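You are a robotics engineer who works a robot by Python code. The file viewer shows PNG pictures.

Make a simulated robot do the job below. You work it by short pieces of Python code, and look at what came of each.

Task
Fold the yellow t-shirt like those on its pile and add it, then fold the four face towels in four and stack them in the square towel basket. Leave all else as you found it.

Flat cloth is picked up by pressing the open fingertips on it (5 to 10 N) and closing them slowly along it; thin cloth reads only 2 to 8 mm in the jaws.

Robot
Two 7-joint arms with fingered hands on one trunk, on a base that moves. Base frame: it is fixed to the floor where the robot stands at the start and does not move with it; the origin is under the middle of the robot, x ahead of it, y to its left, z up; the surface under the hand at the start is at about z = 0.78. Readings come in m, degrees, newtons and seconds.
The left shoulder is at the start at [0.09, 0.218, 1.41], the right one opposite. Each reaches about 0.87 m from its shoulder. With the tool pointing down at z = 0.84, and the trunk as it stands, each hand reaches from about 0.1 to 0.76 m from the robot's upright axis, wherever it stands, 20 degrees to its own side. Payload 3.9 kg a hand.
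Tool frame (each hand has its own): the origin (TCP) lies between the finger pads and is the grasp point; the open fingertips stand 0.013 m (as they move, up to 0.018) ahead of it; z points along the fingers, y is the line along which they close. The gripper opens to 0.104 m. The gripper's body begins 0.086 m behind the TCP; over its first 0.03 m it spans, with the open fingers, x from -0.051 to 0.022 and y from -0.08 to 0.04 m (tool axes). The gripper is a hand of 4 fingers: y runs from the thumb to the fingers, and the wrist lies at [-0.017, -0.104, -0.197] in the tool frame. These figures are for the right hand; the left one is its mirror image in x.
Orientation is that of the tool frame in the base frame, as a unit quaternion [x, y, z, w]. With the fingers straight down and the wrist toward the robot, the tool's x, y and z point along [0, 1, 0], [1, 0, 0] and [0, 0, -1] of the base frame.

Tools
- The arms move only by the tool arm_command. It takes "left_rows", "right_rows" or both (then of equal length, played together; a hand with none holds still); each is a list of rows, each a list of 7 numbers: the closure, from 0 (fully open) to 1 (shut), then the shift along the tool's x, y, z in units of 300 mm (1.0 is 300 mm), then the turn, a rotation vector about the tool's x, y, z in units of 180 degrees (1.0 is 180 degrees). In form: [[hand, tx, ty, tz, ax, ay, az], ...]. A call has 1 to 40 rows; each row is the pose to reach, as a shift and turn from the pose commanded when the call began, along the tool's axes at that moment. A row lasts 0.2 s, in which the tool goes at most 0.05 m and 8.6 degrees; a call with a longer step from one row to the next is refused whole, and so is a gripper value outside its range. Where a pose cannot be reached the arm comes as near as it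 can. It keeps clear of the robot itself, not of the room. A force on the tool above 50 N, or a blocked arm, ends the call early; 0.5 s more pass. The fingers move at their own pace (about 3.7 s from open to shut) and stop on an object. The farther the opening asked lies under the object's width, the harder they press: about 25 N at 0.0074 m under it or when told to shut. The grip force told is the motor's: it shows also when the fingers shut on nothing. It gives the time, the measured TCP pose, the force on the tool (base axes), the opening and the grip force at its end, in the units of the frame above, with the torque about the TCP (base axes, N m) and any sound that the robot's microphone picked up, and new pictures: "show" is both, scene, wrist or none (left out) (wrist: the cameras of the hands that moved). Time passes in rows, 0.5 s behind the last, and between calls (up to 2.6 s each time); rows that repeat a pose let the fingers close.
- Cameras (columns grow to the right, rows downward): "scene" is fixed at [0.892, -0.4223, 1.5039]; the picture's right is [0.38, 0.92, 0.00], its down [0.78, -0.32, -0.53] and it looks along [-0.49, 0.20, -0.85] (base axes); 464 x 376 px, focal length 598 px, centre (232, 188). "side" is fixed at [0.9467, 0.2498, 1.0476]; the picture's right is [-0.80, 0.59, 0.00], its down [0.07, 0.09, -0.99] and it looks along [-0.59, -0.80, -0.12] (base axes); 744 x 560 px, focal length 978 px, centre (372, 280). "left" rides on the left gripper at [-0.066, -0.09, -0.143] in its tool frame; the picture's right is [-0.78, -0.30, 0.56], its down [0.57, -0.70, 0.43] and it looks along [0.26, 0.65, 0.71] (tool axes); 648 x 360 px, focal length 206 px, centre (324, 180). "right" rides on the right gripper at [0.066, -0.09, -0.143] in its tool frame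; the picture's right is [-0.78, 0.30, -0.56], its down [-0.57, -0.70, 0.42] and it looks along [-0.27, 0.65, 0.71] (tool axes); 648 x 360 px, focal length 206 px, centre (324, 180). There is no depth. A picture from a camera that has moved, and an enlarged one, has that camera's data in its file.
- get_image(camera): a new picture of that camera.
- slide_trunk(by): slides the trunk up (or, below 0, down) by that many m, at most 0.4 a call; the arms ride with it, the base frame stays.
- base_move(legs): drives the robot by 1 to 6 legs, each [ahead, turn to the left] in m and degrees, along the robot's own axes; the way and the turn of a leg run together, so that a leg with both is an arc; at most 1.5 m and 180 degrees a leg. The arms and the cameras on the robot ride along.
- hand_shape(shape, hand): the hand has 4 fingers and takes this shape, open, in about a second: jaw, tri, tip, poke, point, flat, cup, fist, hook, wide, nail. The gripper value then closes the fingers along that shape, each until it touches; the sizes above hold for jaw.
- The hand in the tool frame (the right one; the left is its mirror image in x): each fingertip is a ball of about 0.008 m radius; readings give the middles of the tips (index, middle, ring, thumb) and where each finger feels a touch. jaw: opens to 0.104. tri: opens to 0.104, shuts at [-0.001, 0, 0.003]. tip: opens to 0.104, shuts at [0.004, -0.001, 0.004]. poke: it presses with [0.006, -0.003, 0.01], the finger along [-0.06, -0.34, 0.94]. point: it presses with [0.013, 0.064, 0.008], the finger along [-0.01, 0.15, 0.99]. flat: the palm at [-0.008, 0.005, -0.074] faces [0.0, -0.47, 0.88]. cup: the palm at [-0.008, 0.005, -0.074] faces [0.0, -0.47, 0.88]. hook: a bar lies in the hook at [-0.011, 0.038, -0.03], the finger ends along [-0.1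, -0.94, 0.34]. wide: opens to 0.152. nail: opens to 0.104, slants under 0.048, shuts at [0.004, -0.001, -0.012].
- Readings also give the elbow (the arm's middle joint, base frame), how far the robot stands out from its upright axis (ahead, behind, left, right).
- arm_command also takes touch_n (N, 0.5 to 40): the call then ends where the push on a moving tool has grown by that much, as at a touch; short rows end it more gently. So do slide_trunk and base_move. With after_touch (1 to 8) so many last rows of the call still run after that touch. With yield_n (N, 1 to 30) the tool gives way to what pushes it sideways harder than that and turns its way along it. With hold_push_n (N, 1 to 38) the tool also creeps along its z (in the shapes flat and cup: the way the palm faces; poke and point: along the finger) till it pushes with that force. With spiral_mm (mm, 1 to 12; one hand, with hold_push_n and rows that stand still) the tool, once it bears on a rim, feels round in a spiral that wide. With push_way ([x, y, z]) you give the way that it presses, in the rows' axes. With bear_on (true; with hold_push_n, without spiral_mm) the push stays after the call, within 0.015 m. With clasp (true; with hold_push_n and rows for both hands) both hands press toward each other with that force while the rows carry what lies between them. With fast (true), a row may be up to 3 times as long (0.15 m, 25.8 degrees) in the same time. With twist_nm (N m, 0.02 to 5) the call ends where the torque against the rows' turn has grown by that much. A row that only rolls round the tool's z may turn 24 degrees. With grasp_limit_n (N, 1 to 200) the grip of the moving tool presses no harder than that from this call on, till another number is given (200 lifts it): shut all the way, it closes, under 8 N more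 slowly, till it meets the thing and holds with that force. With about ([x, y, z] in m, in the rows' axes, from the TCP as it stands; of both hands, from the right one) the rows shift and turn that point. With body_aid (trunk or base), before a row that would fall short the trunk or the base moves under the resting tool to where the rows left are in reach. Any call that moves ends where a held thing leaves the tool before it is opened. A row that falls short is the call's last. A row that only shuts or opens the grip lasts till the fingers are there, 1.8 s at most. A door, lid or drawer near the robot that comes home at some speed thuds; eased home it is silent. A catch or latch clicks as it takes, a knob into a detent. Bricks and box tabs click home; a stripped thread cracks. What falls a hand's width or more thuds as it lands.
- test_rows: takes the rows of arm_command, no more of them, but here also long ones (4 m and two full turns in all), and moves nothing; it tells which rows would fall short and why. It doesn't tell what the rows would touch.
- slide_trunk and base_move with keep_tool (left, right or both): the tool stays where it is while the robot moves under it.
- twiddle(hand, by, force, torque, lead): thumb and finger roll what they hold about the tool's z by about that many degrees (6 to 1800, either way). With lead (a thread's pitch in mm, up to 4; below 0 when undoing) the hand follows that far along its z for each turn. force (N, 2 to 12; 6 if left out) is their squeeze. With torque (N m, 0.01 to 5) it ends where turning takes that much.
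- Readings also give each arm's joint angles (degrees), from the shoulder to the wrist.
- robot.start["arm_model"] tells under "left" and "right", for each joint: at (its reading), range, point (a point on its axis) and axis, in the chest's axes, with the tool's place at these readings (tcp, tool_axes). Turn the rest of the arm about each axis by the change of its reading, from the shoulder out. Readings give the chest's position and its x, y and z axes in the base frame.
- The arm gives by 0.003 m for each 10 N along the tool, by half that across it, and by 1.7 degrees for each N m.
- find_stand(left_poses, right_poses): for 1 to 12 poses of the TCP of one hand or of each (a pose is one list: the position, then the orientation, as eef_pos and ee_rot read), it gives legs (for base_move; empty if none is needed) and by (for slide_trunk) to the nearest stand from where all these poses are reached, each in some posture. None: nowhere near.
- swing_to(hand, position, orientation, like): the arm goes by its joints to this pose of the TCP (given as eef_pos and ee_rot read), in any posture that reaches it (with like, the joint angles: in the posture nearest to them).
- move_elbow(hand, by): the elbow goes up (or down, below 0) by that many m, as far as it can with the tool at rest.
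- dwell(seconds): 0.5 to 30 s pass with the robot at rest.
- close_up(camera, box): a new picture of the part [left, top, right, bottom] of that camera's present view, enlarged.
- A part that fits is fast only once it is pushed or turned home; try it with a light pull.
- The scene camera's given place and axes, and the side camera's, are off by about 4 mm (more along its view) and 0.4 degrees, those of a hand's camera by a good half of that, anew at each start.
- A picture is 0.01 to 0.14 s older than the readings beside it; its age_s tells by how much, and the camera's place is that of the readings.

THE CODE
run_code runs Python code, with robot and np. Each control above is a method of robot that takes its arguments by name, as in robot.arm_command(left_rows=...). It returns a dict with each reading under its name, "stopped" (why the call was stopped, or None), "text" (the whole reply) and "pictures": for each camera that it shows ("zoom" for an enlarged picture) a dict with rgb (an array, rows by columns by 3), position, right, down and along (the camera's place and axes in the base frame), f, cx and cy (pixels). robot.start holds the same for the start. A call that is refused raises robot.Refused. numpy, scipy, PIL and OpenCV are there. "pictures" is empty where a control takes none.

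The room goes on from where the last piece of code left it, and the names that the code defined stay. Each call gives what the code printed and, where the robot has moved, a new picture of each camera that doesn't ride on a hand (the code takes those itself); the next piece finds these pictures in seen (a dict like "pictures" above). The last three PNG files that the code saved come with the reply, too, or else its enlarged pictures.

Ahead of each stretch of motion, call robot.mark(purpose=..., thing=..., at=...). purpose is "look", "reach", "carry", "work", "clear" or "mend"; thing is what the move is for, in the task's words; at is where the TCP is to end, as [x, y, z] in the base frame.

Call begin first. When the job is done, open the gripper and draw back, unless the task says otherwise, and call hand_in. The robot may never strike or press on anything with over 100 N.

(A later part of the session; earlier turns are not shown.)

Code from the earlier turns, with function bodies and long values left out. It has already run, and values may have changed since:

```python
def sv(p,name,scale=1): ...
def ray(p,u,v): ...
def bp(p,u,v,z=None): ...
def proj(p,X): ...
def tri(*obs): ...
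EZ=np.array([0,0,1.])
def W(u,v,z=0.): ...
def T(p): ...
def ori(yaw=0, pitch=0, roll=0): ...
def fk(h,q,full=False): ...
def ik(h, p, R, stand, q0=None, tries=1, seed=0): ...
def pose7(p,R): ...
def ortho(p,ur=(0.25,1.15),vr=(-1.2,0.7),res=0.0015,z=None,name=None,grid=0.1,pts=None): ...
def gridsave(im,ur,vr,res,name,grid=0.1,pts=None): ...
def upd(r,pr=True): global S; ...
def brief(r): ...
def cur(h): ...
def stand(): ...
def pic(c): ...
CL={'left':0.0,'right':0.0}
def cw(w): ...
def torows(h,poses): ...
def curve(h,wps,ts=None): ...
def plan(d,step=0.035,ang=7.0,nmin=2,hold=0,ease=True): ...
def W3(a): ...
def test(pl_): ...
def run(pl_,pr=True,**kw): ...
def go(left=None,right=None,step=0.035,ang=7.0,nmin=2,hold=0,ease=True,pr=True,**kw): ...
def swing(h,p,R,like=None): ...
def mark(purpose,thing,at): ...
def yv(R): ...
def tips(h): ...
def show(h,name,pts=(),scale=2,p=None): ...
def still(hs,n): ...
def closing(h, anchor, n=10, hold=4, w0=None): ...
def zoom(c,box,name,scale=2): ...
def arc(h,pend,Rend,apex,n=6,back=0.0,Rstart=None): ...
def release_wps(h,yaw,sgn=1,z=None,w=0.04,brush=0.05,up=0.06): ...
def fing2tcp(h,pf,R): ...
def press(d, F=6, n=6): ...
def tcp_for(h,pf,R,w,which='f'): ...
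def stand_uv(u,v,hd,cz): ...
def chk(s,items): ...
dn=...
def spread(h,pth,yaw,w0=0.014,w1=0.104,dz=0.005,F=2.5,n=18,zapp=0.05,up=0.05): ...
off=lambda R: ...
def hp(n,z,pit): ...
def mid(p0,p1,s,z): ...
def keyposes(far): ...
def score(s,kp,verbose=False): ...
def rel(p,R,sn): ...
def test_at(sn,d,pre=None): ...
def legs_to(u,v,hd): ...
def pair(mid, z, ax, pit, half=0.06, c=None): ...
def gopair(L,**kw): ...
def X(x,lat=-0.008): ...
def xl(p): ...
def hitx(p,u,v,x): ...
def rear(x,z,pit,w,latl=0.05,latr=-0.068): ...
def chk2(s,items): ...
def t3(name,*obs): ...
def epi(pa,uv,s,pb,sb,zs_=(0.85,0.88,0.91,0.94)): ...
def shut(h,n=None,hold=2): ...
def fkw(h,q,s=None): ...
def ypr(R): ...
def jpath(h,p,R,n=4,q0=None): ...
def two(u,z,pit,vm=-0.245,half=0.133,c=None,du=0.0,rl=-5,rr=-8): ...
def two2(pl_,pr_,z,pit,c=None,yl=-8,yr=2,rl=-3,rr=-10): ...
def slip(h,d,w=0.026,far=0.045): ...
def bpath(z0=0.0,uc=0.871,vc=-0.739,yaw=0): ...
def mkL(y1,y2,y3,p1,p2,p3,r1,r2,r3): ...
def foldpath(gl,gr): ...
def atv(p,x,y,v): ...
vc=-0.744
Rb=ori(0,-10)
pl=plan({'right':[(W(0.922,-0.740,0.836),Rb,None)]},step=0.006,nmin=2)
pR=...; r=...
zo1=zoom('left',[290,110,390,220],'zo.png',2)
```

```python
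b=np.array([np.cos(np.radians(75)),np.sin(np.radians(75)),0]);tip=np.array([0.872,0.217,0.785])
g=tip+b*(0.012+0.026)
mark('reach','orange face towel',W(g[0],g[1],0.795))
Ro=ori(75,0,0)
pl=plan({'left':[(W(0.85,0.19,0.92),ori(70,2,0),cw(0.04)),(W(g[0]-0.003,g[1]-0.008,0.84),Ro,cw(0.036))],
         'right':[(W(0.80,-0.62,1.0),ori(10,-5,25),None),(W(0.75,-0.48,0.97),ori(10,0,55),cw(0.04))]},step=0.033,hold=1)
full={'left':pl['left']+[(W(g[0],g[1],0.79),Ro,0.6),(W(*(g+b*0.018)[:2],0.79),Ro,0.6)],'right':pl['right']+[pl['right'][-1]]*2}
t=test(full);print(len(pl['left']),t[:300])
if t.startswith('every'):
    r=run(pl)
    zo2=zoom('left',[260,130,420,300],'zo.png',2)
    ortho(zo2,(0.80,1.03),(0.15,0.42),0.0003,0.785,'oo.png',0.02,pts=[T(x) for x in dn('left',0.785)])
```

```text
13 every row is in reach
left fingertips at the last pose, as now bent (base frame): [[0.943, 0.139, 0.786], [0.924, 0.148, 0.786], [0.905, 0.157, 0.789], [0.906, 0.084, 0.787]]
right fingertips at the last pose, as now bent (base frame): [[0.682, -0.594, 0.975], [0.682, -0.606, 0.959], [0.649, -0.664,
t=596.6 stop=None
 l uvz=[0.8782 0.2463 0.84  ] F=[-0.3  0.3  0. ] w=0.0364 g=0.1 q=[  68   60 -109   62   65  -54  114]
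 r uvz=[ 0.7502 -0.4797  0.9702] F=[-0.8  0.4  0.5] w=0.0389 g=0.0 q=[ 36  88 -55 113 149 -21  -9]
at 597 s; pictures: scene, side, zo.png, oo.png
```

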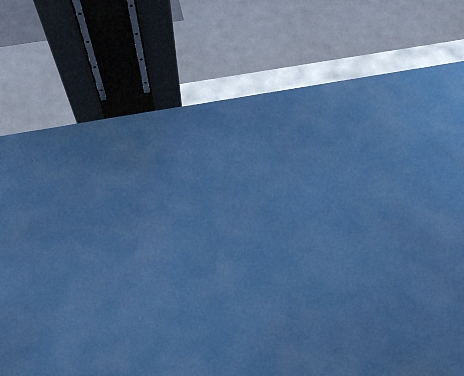

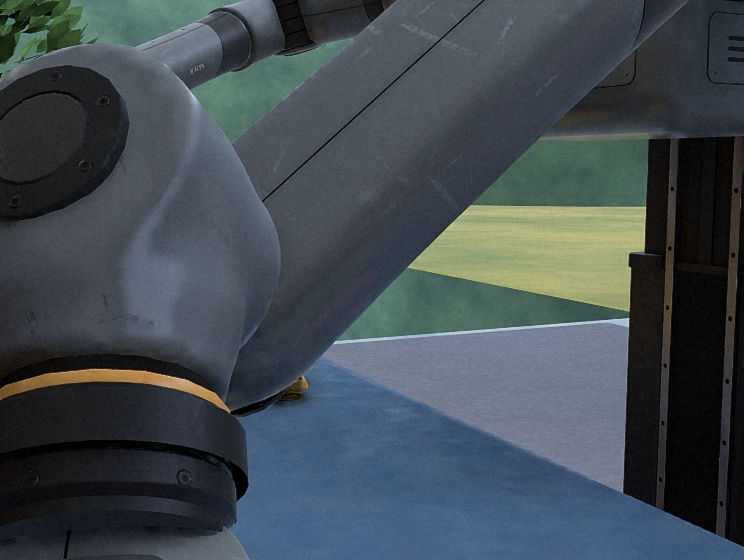

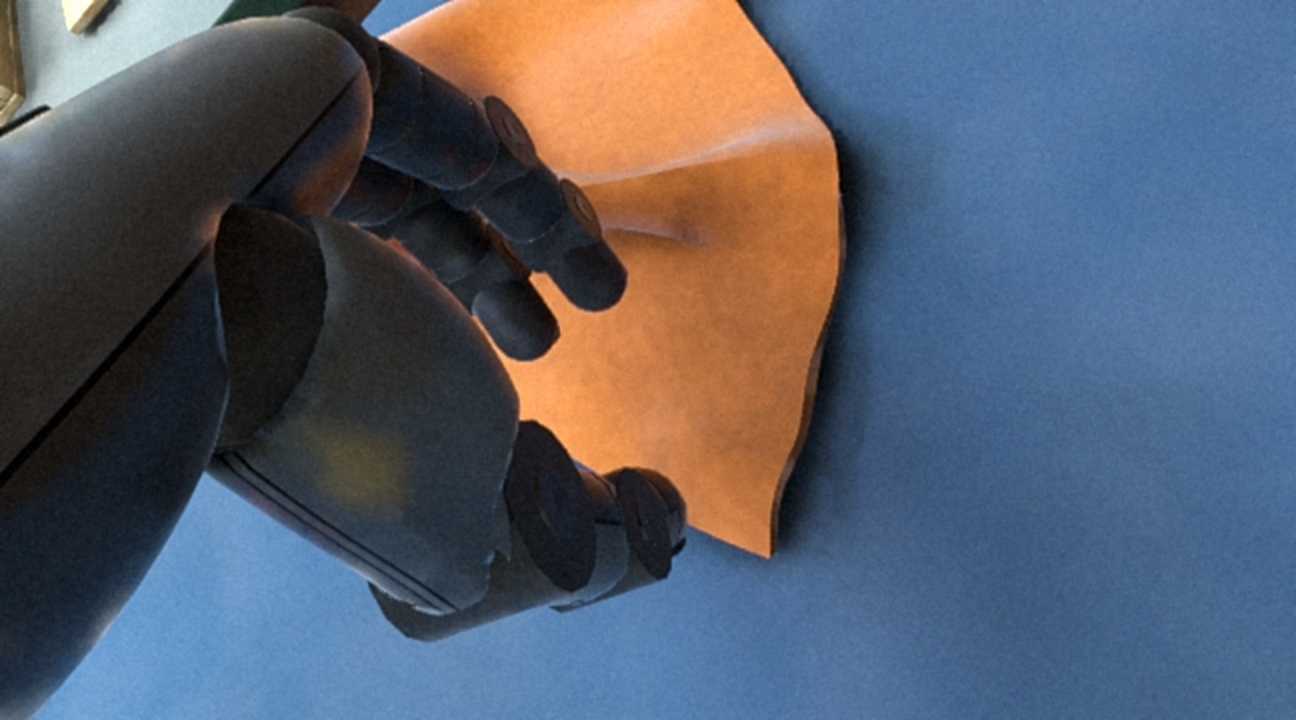

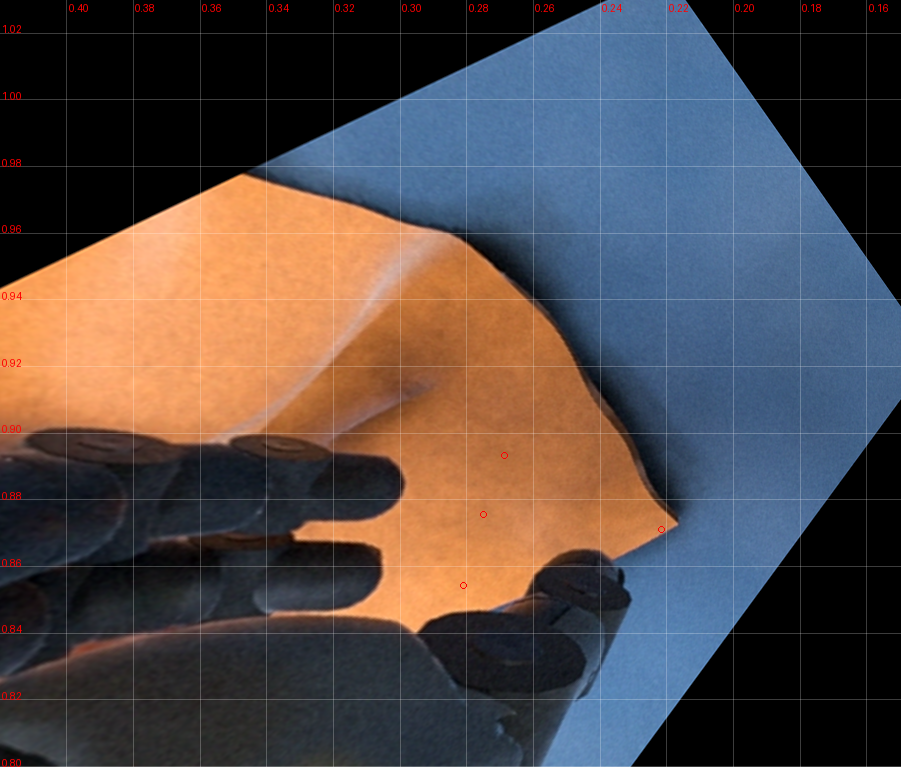

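```python
Ro=ori(72,0,0)
r=go(left=[(W(0.885,0.2545,0.803),Ro,None)],step=0.022,pr=False)
r=go(left=[(W(0.885,0.2545,0.783),Ro,None)],step=0.007,touch_n=4,ease=False)
zo3=zoom('left',[260,130,420,300],'zo.png',2)
ortho(zo3,(0.80,1.03),(0.15,0.42),0.0003,0.785,'oo.png',0.02,pts=[T(x) for x in dn('left',0.785)])
print([ (k,r[k]) for k in r if 'touch' in k])
```

```text
t=598.9 stop=stopped in row 3 (left hand): the force on the tool changed by as much as was asked; the commanded pose now lies on the row's line, as far along as the tool got
 l uvz=[0.8852 0.2545 0.7964] F=[-0.5  0.3  1.2] w=0.0364 g=0.1 q=[  62   51 -107   48   67  -48  108]
 r uvz=[ 0.7502 -0.48    0.9701] F=[-0.8  0.3  0.2] w=0.0389 g=0.1 q=[ 36  88 -55 113 149 -21  -9]
  off left [ 0.0002 -0.      0.0134] 0.1
[]
at 599 s; pictures: scene, side, zo.png, oo.png
```

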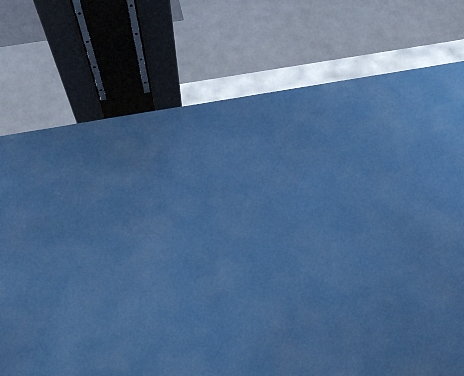

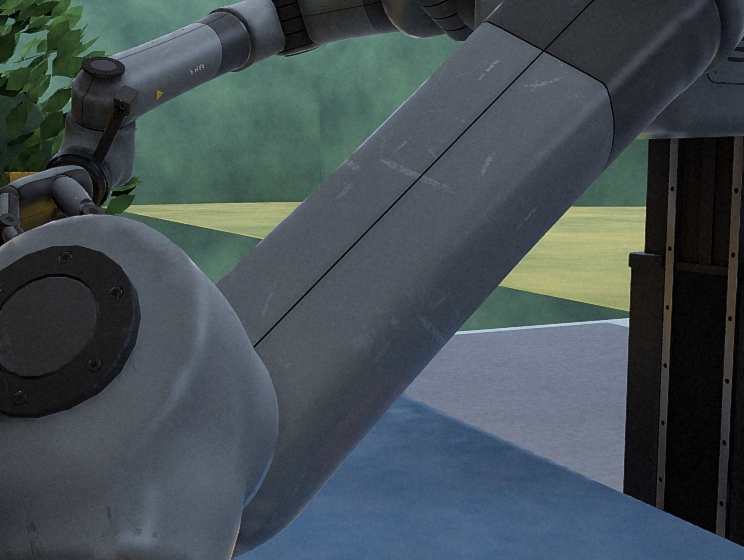

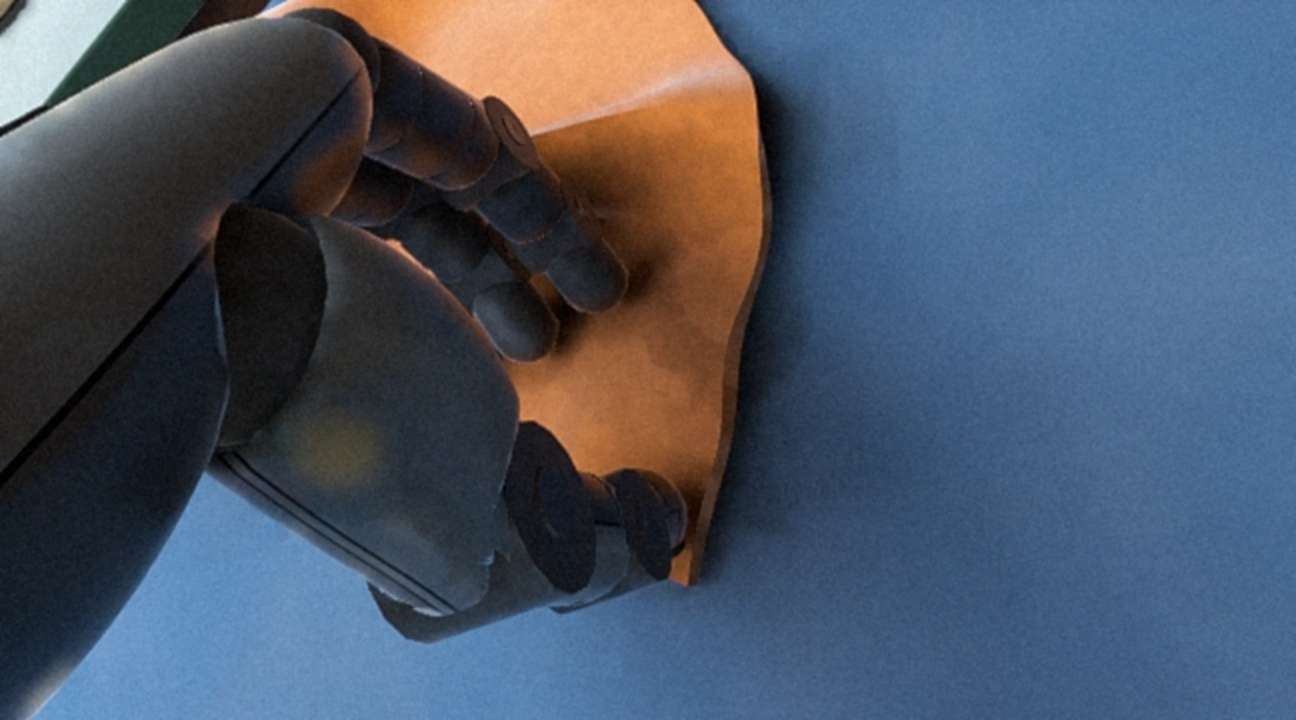

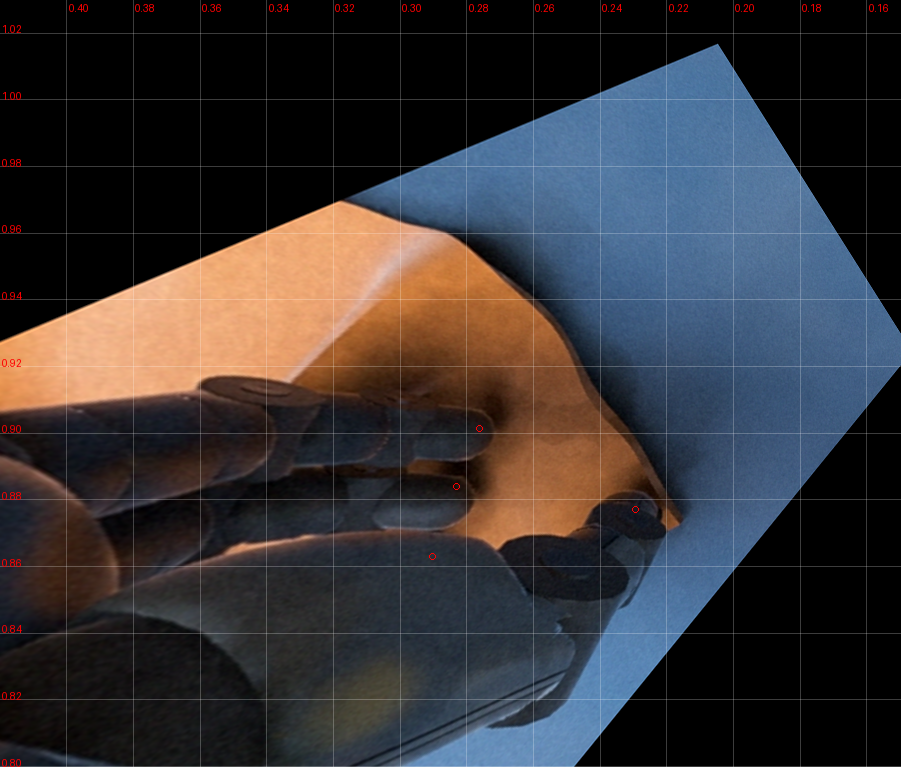

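```python
Ro2=ori(72,2,0);p,_=cur('left')
pre=[(p,Ro2,CL['left'])]*3
cl=[(a,Ro2,c) for a,_,c in closing('left',0.7,10,4)]
r=run({'left':pre+cl},hold_push_n=7)
zo3=zoom('left',[260,130,420,300],'zo.png',2)
```

```text
t=602.8 stop=None
 l uvz=[0.8893 0.2649 0.7941] F=[-0.4 -0.7  8.1] w=0.0025 g=25.0 q=[  61   48 -108   42   66  -47  107]
 r uvz=[ 0.7496 -0.4805  0.9707] F=[-0.8  0.4  0.6] w=0.0389 g=0.0 q=[ 36  88 -55 113 149 -21  -9]
at 603 s; pictures: scene, side, zo.png
```

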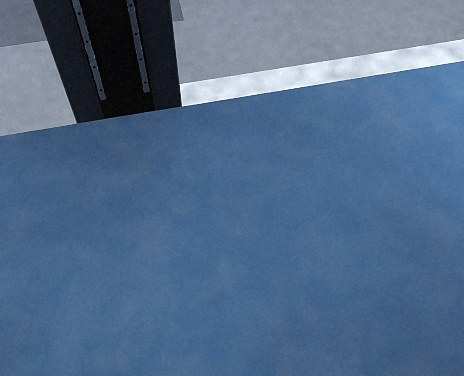

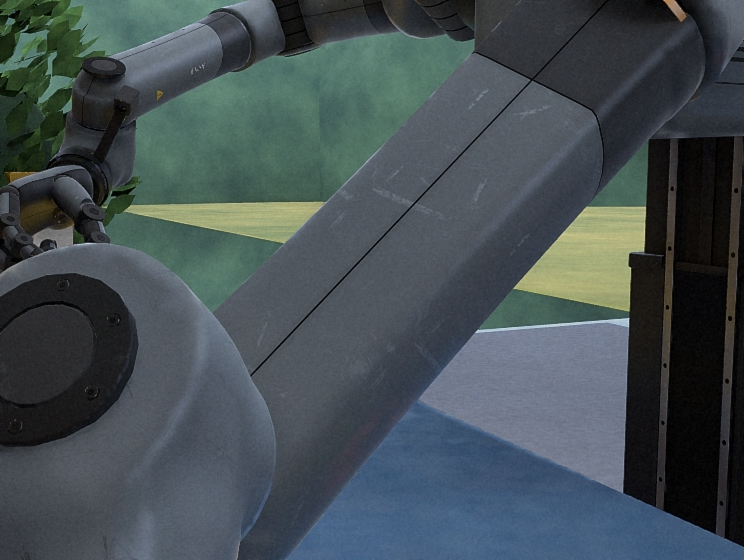

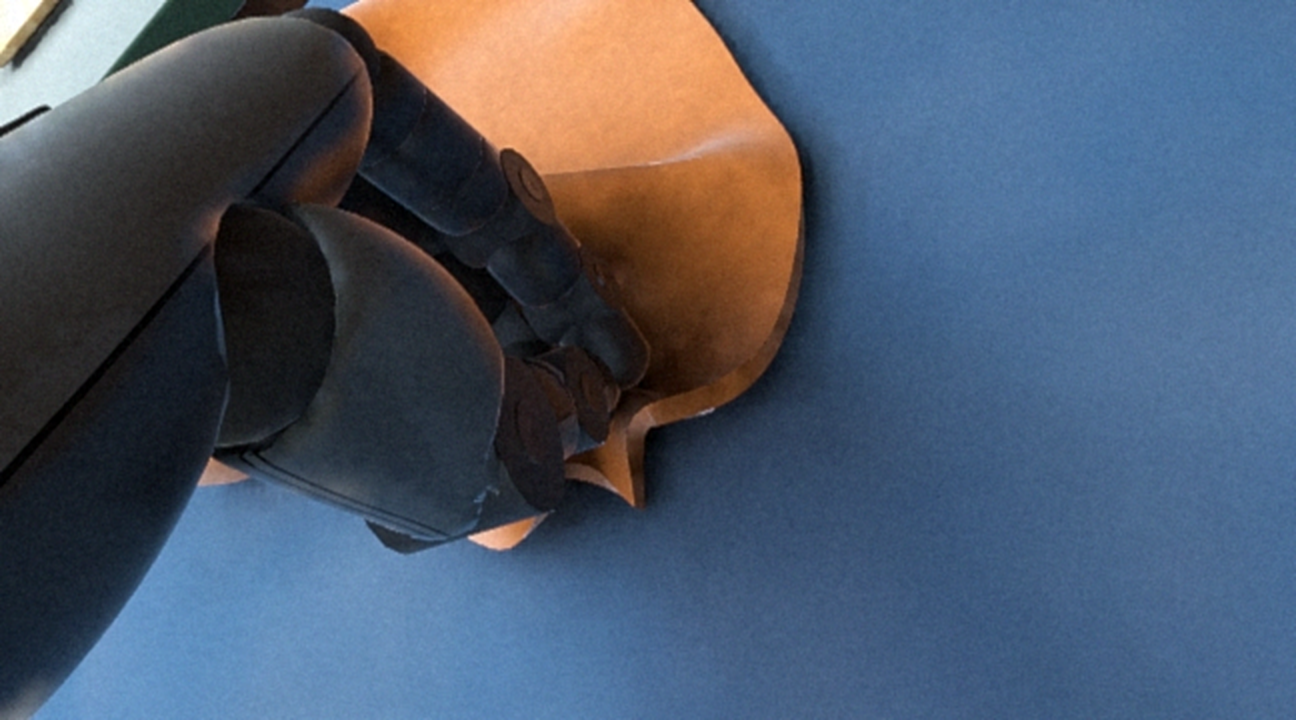

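```python
zo3=zoom('left',[305,195,375,265],'zo.png',2)
print(r['text'][:1200])
pR=pic('right')
uv,_=proj(pR,cur('left')[0]);print(uv)
z_=zoom('right',[int(uv[0]-30),int(uv[1]-25),int(uv[0]+30),int(uv[1]+20)],'zr.png',2)
```

```text
t: 602.8
left_eef_pos: [0.9218, 0.1064, 0.7941]
left_ee_rot: [0.241, 0.97, 0.02, 0.004]
left_force: [-0.4, -0.7, 8.1]
left_mean force: [-0.48, -0.75, 7.45]
left_torque: [-0.04, -0.04, -0.04]
left_width: 0.0025
left_grasp_force: 25.0
left_shape: jaw
left_fingertips: [[-0.0071, 0.006, 0.0022], [0.0115, 0.0076, 0.004], [0.0297, 0.0047, 0.0007], [0.0009, 0.0024, -0.002]]
left_joint angles: [60.9, 48.2, -107.6, 42.2, 65.7, -47.0, 107.3]
left_elbow: [0.5529, -0.008, 1.1641]
right_eef_pos: [0.6548, -0.6034, 0.9707]
right_ee_rot: [0.628, 0.628, 0.325, -0.325]
right_force: [-0.8, 0.4, 0.6]
right_mean force: [-0.75, 0.42, 0.54]
right_torque: [-0.09, 0.01, -0.11]
right_width: 0.0389
right_grasp_force: 0.0
right_shape: tri
right_fingertips: [[0.0091, 0.0277, 0.0037], [-0.0109, 0.0267, 0.0044], [-0.0302, -0.0069, -0.0545], [0.0, -0.0281, 0.0029]]
right_joint angles: [35.5, 88.1, -55.4, 112.7, 149.4, -21.4, -8.9]
right_elbow: [0.2589, -0.851, 1.246]
left joints allow a turn about the tool's z of: [50.0, -10.0]
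trunk travel left (down, up): [-0.699, 0.241]
robot x, y, heading: [0.18, -0.3321, -9.6]
stands out: [0.7, 0.24, 0.6, 0.57]
chest position: [0.1797, -0.3307, 1.2467]
chest axes: [[0.9859, 
[188.04556543 176.58308403]
at 603 s; pictures: zo.png, zr.png
```

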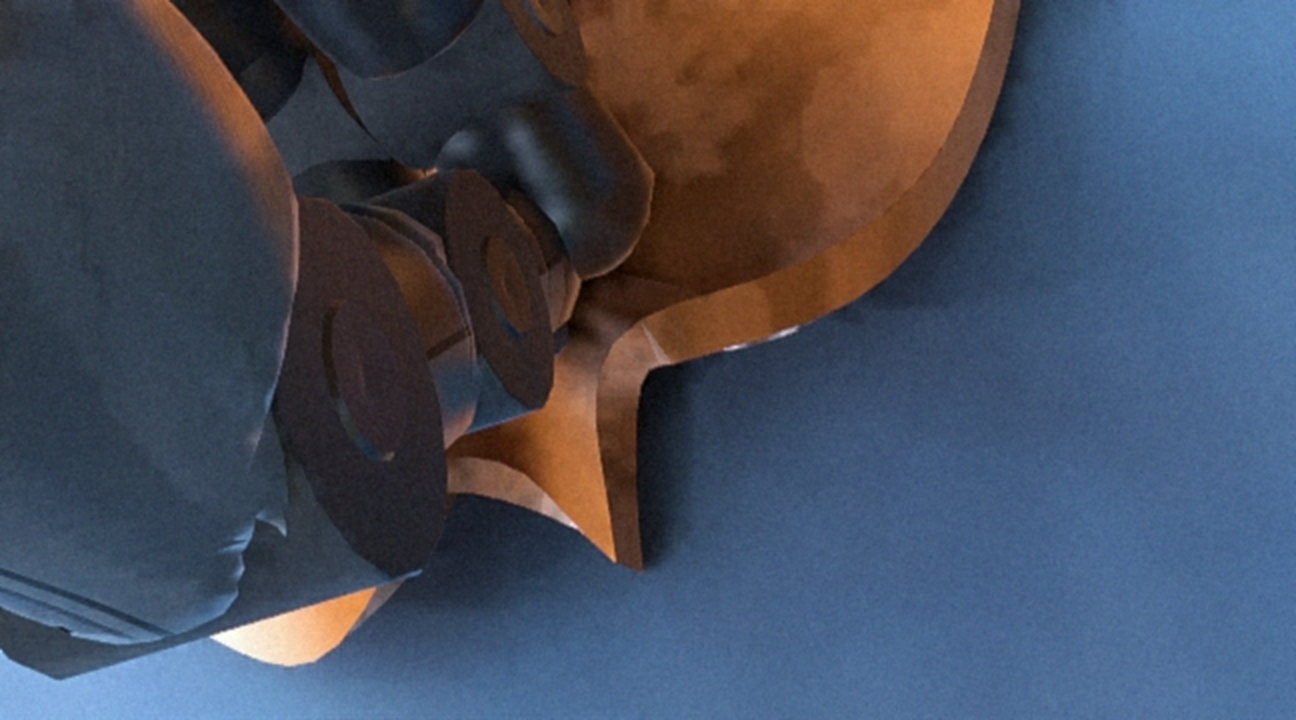

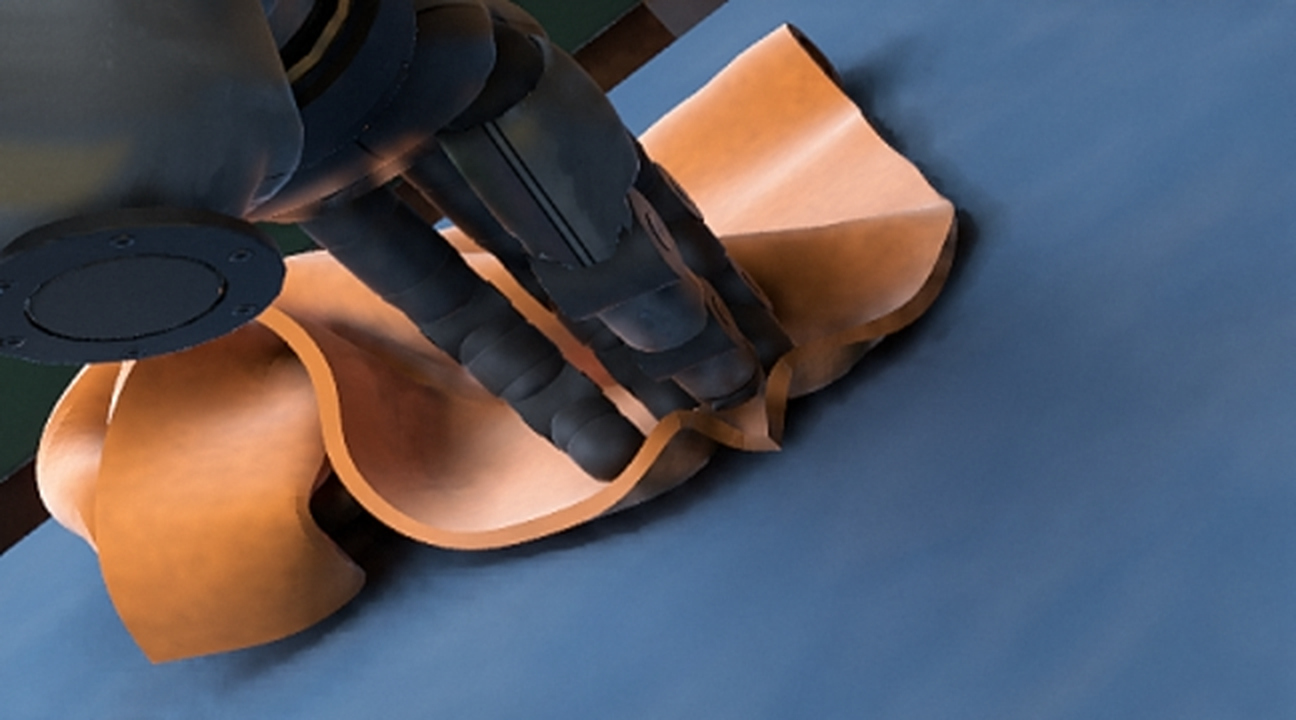

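```python
mark('mend','orange face towel',W(0.89,0.27,0.795))
Ro3=ori(72,3,0)
pl=plan({'left':[(W(0.8895,0.266,0.812),Ro3,cw(0.012)),(W(0.891,0.272,0.816),Ro3,cw(0.056))]},step=0.003,nmin=10,hold=1)
t=test(pl);print(len(pl['left']),t[:100])
r=run(pl)
zo3=zoom('left',[260,130,420,300],'zo.png',2)
ortho(zo3,(0.80,1.03),(0.15,0.42),0.0003,0.785,'oo.png',0.02,pts=[T(x) for x in dn('left',0.785)])
z_=zoom('right',[158,151,218,196],'zr.png',2)
```

```text
11 every row is in reach
left fingertips at the last pose, as now bent (base frame): [[0.933, 0.116, 0.
t=605.5 stop=None
 l uvz=[0.8904 0.2727 0.8112] F=[-0.7  0.2 -0.2] w=0.0544 g=0.2 q=[  62   52 -107   46   64  -48  108]
 r uvz=[ 0.7504 -0.4799  0.9702] F=[-0.8  0.4  0.5] w=0.0389 g=0.1 q=[ 36  88 -55 113 149 -21  -9]
  off left [-0.0006  0.0007 -0.0048] 0.3
at 605 s; pictures: scene, side, zo.png, oo.png, zr.png
```

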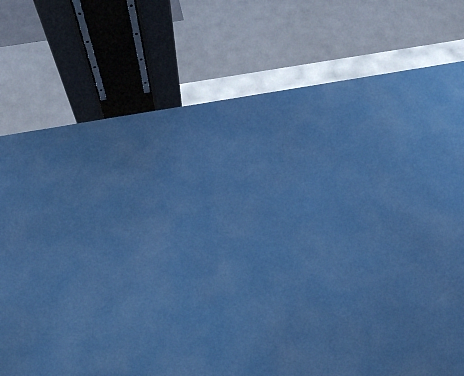

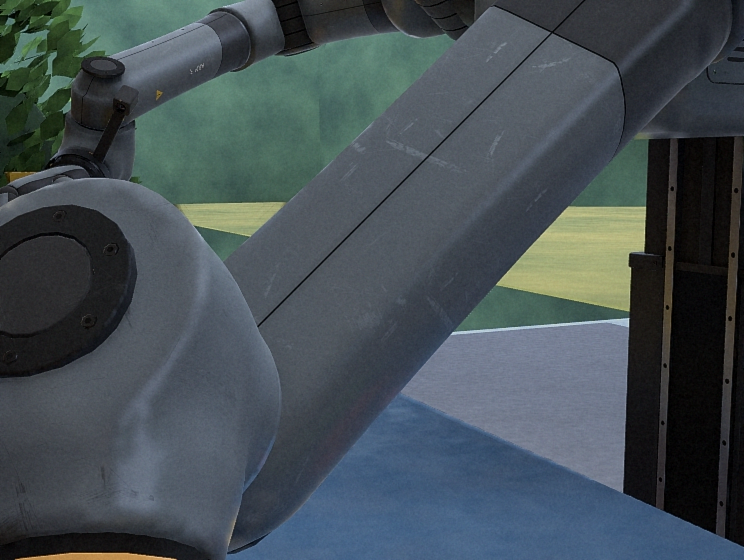

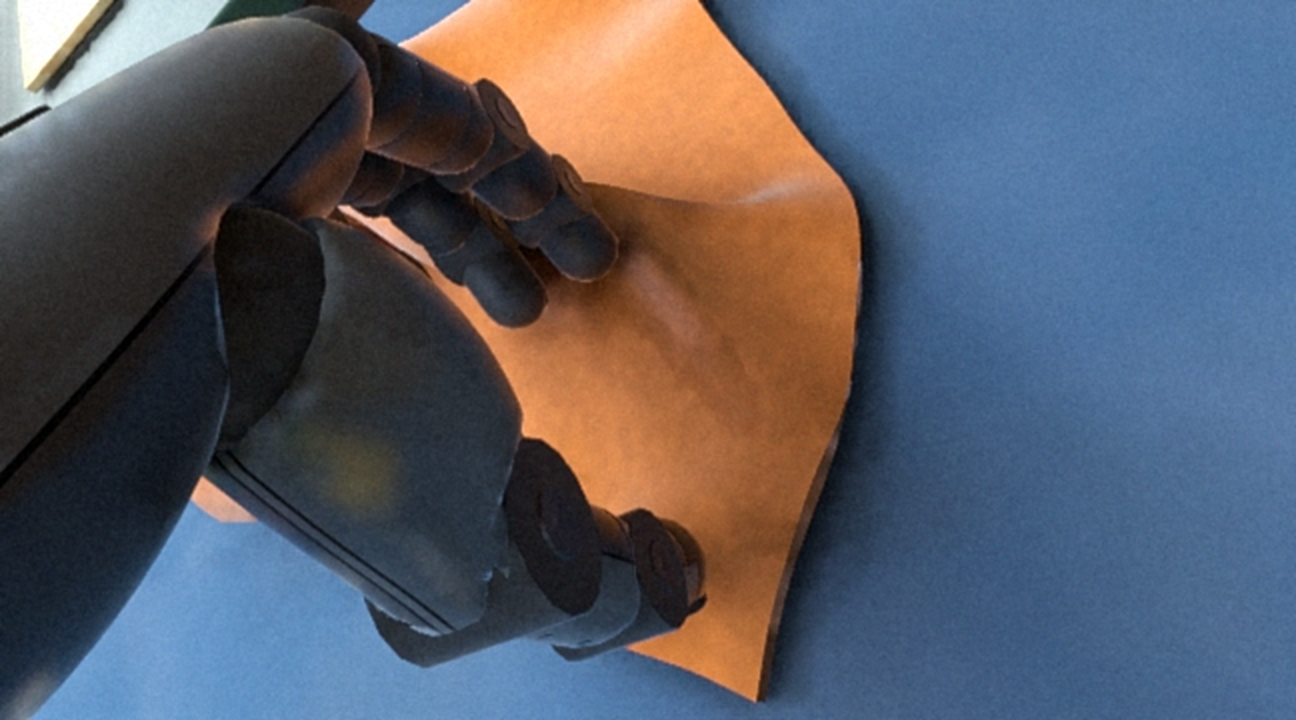

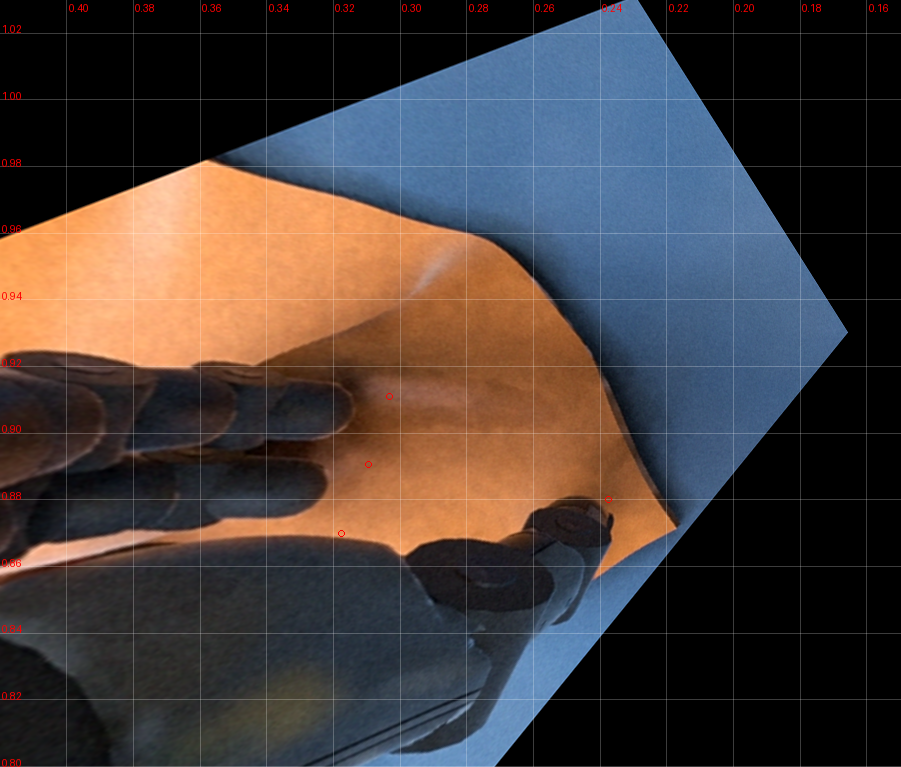

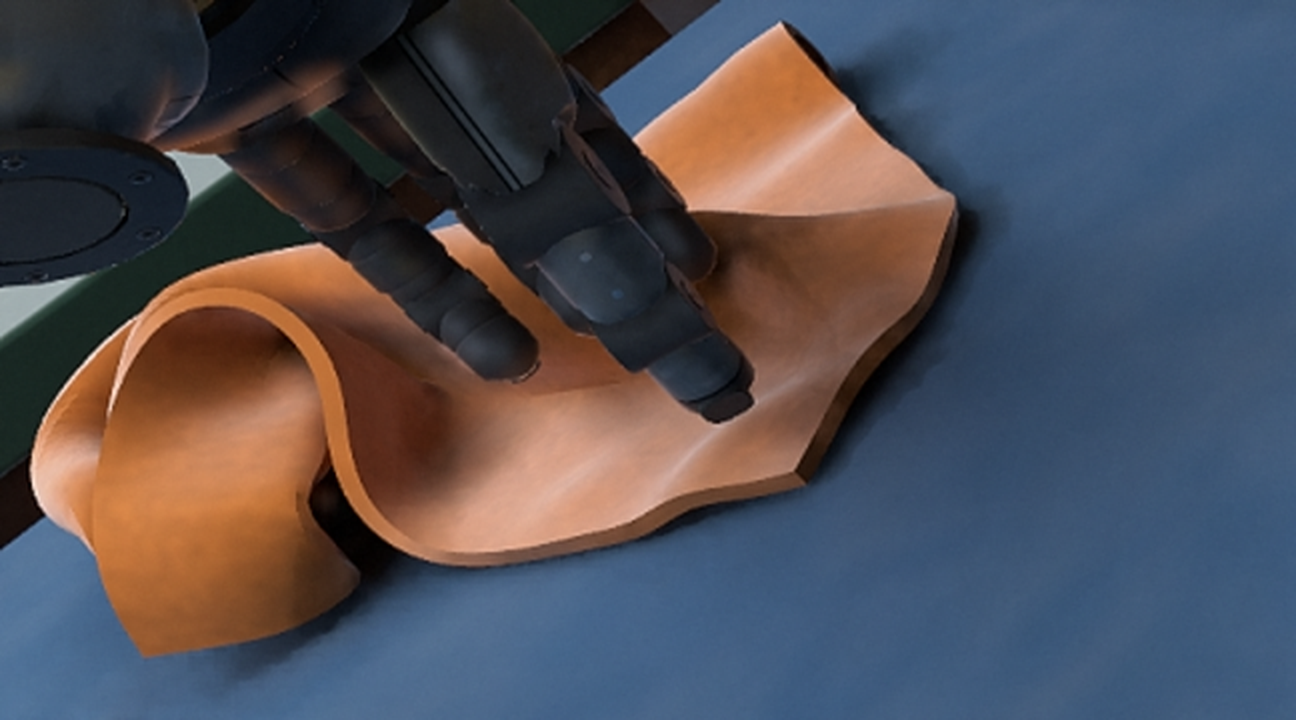

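```python
r=go(left=[(W(0.8895,0.270,0.785),Ro3,None)],step=0.008,touch_n=4,ease=False)
r=run({'left':still(['left'],2)['left']+closing('left',0,14,4)},hold_push_n=8)
print(r['left_fingertips'])
zo3=zoom('left',[260,130,420,300],'zo.png',2)
z_=zoom('right',[158,151,218,196],'zr.png',2)
```

```text
t=607.0 stop=stopped in row 4 (left hand): the force on the tool changed by as much as was asked; the commanded pose now lies on the row's line, as far along as the tool got
 l uvz=[0.89   0.2713 0.7976] F=[-0.2  0.4  1.1] w=0.0551 g=0.1 q=[  61   49 -106   42   65  -47  107]
 r uvz=[ 0.7502 -0.4799  0.9701] F=[-1.   0.4  0.7] w=0.0389 g=0.1 q=[ 36  88 -55 113 149 -21  -9]
  off left [0.0005 0.0013 0.0126] 0.4
t=613.4 stop=None
 l uvz=[0.891  0.2728 0.7942] F=[0.3 0.9 7.5] w=0.0079 g=24.9 q=[  60   47 -106   40   64  -46  107]
 r uvz=[ 0.7497 -0.4803  0.9707] F=[-0.6  0.5  0.6] w=0.0389 g=0.1 q=[ 36  88 -55 113 149 -21  -9]
  off left [ 0.001   0.0015 -0.0034] 1.1
[[-0.0085, 0.0121, 0.0042], [0.0111, 0.012, 0.0028], [0.0305, 0.0078, -0.0002], [-0.0011, -0.0018, -0.001]]
at 613 s; pictures: scene, side, zo.png, zr.png
```

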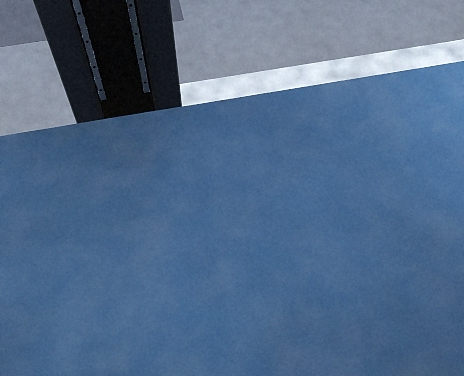

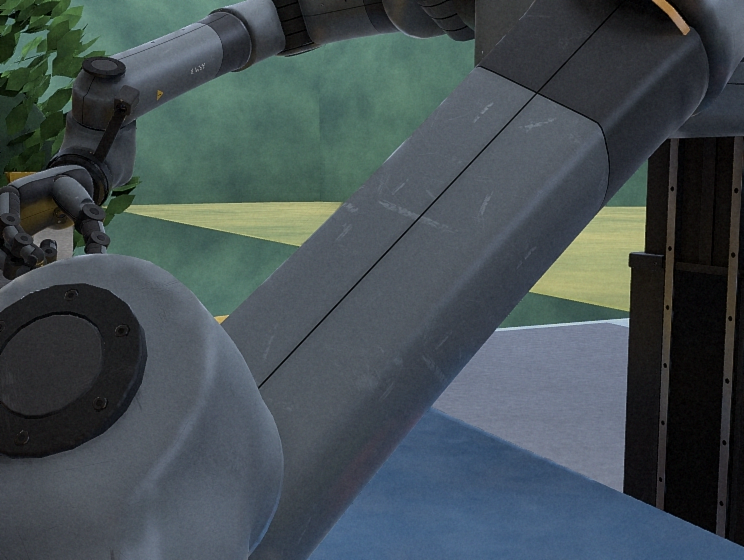

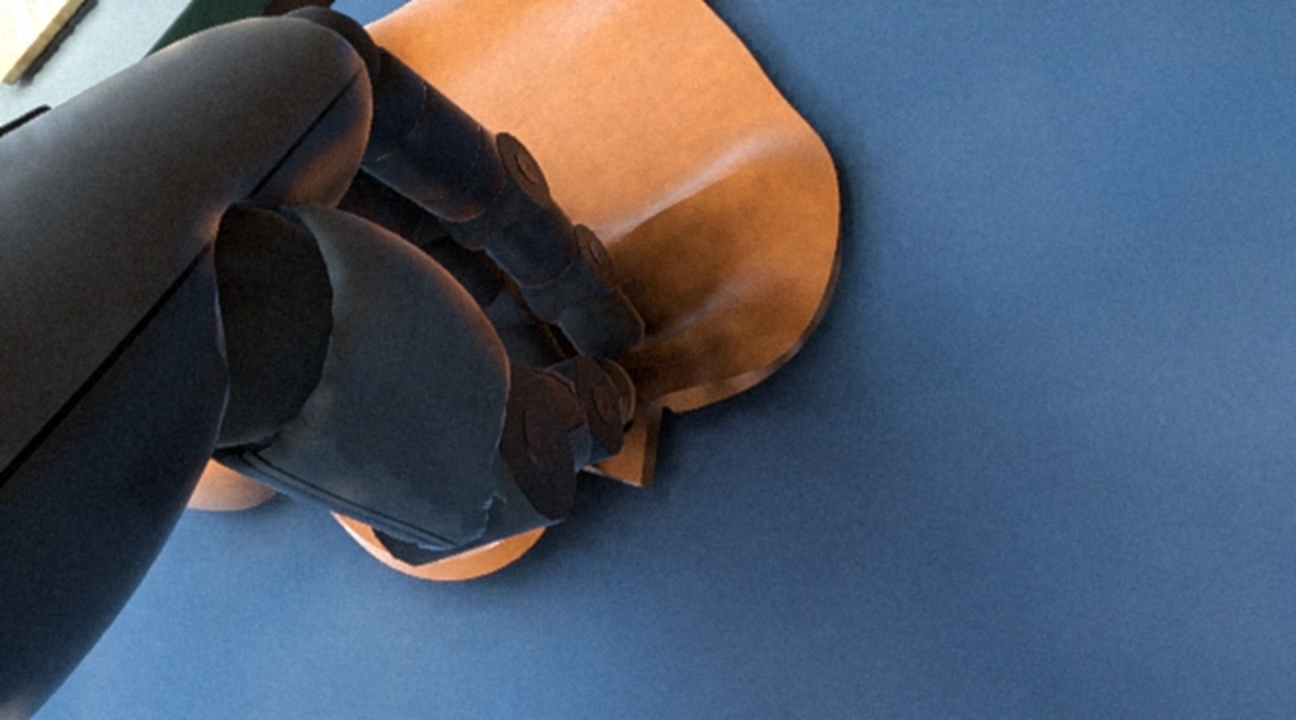

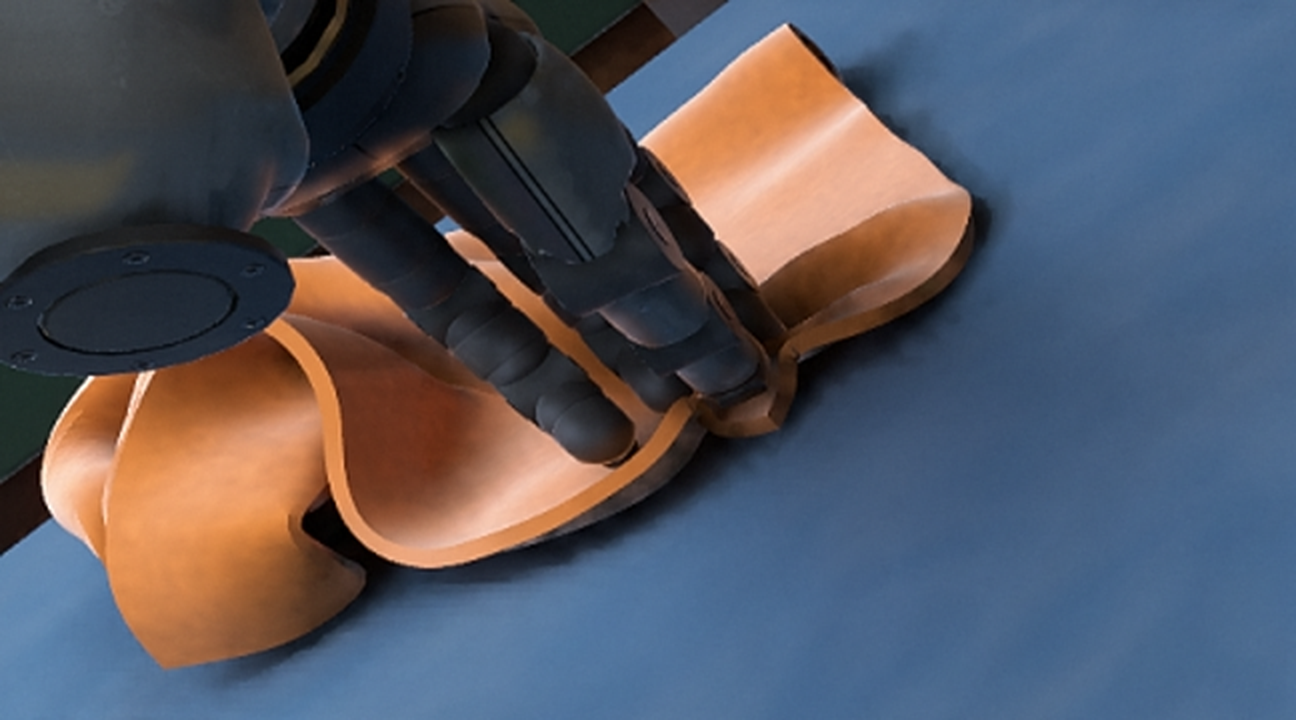

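```python
ortho(zo3,(0.80,1.03),(0.15,0.42),0.0003,0.785,'oo.png',0.02,pts=[T(x) for x in dn('left',0.785)])
zo4=zoom('left',[305,195,375,265],'zo.png',2)
z_=zoom('right',[178,166,204,186],'zr.png',2)
print([k for k in r])
```

```text
['stopped', 'text', 't', 'left_eef_pos', 'left_ee_rot', 'left_force', 'left_mean force', 'left_torque', 'left_width', 'left_grasp_force', 'left_shape', 'left_fingertips', 'left_joint angles', 'left_elbow', 'right_eef_pos', 'right_ee_rot', 'right_force', 'right_mean force', 'right_torque', 'right_width', 'right_grasp_force', 'right_shape', 'right_fingertips', 'right_joint angles', 'right_elbow', "left joints allow a turn about the tool's z of", 'trunk travel left (down, up)', 'robot x, y, heading', 'stands out', 'chest position', 'chest axes', 'pictures']
at 613 s; pictures: oo.png, zo.png, zr.png
```

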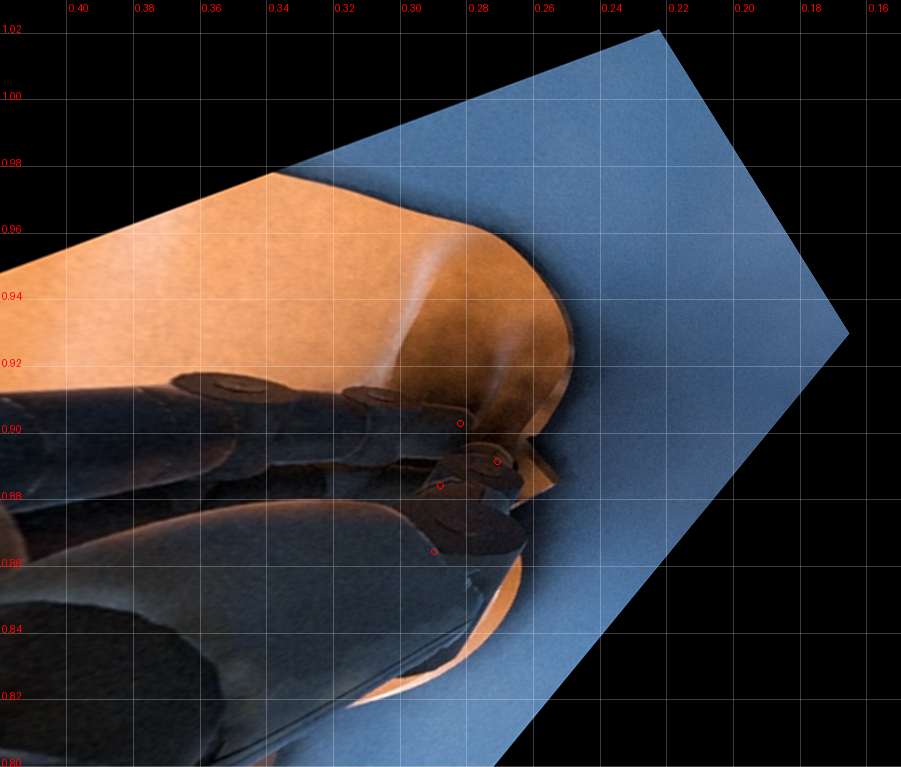

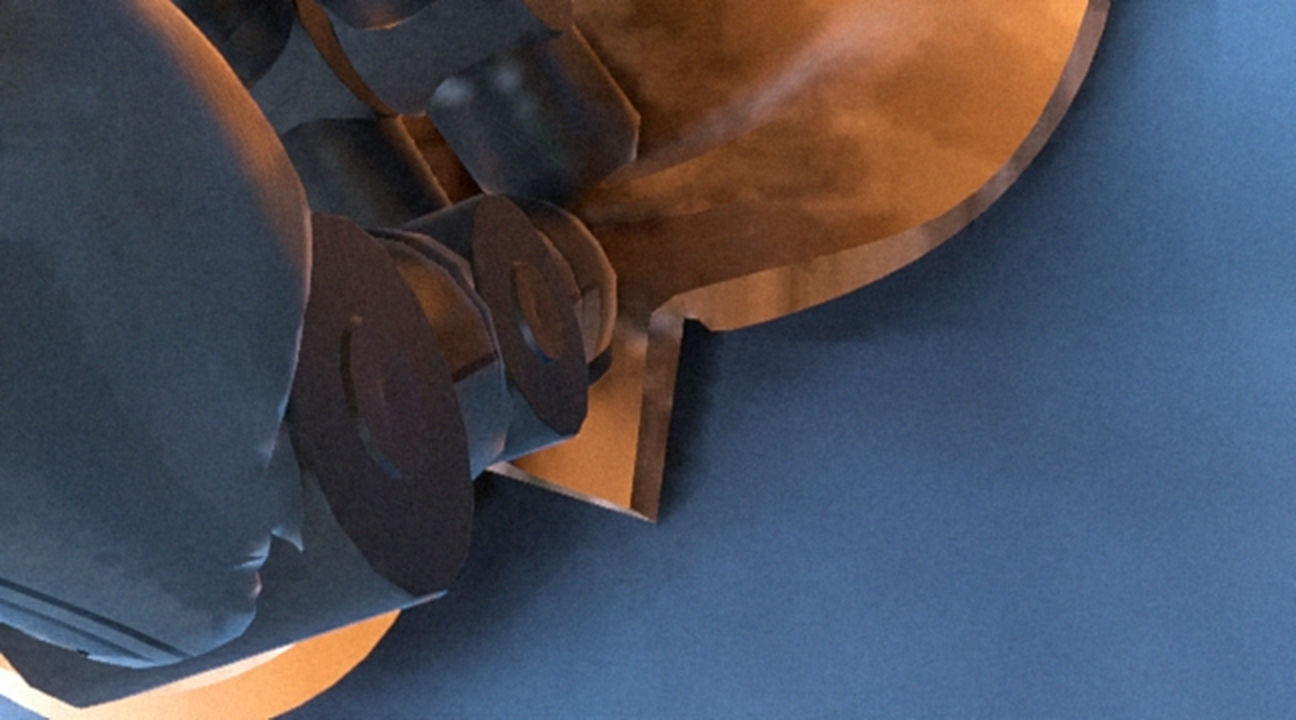

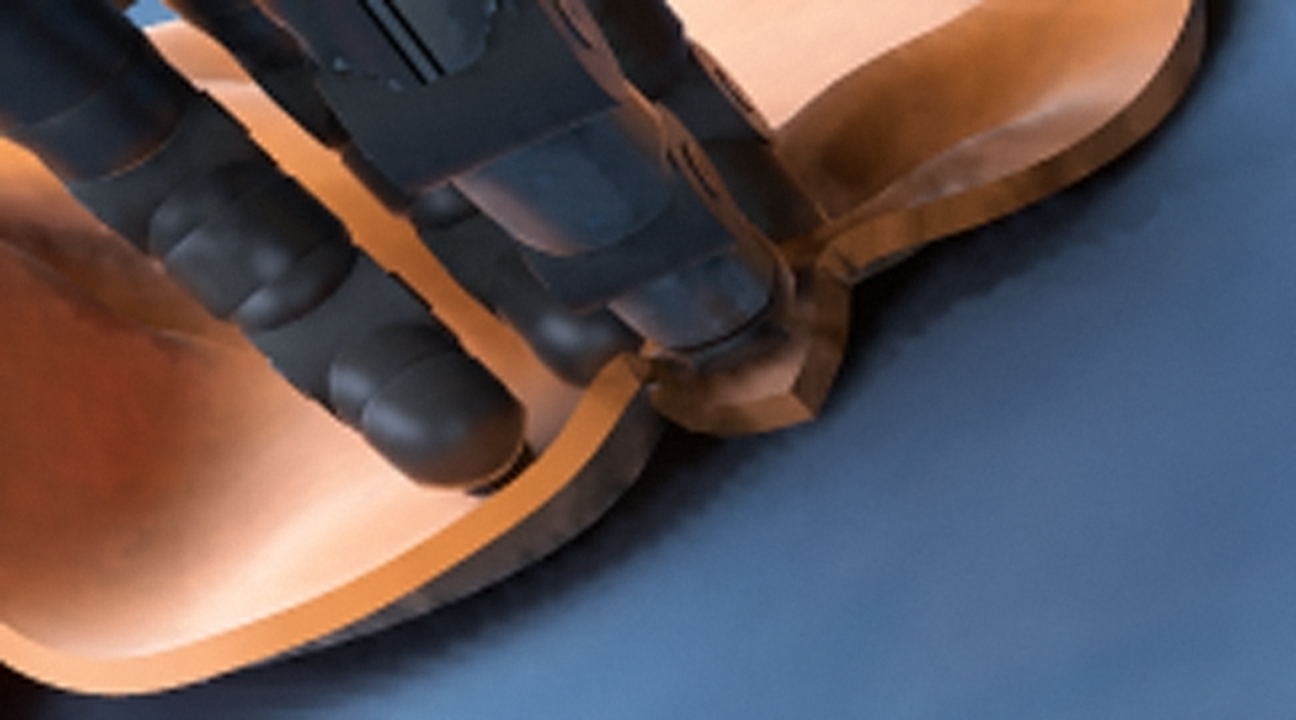

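```python
mark('carry','orange face towel',W(0.82,-0.15,1.14))
p,R=cur('left')
r=go(left=[(p+0.055*EZ,R,1.0)],step=0.01)
zo3=zoom('left',[260,130,420,300],'zo.png',2)
z_=zoom('right',[158,141,218,196],'zr.png',2)
```

```text
t=615.3 stop=stopped in row 7 (left hand): the held thing left the tool; the commanded pose is now the measured one
 l uvz=[0.8912 0.2721 0.8433] F=[-0.7  0.3 -0.2] w=0.0004 g=0.1 q=[  65   58 -104   55   61  -52  108]
 r uvz=[ 0.7505 -0.4798  0.9705] F=[-0.8  0.4  0.3] w=0.0389 g=0.1 q=[ 36  88 -55 113 149 -21  -9]
  off left [ 0.0002 -0.0007 -0.0059] 0.7
at 615 s; pictures: scene, side, zo.png, zr.png
```

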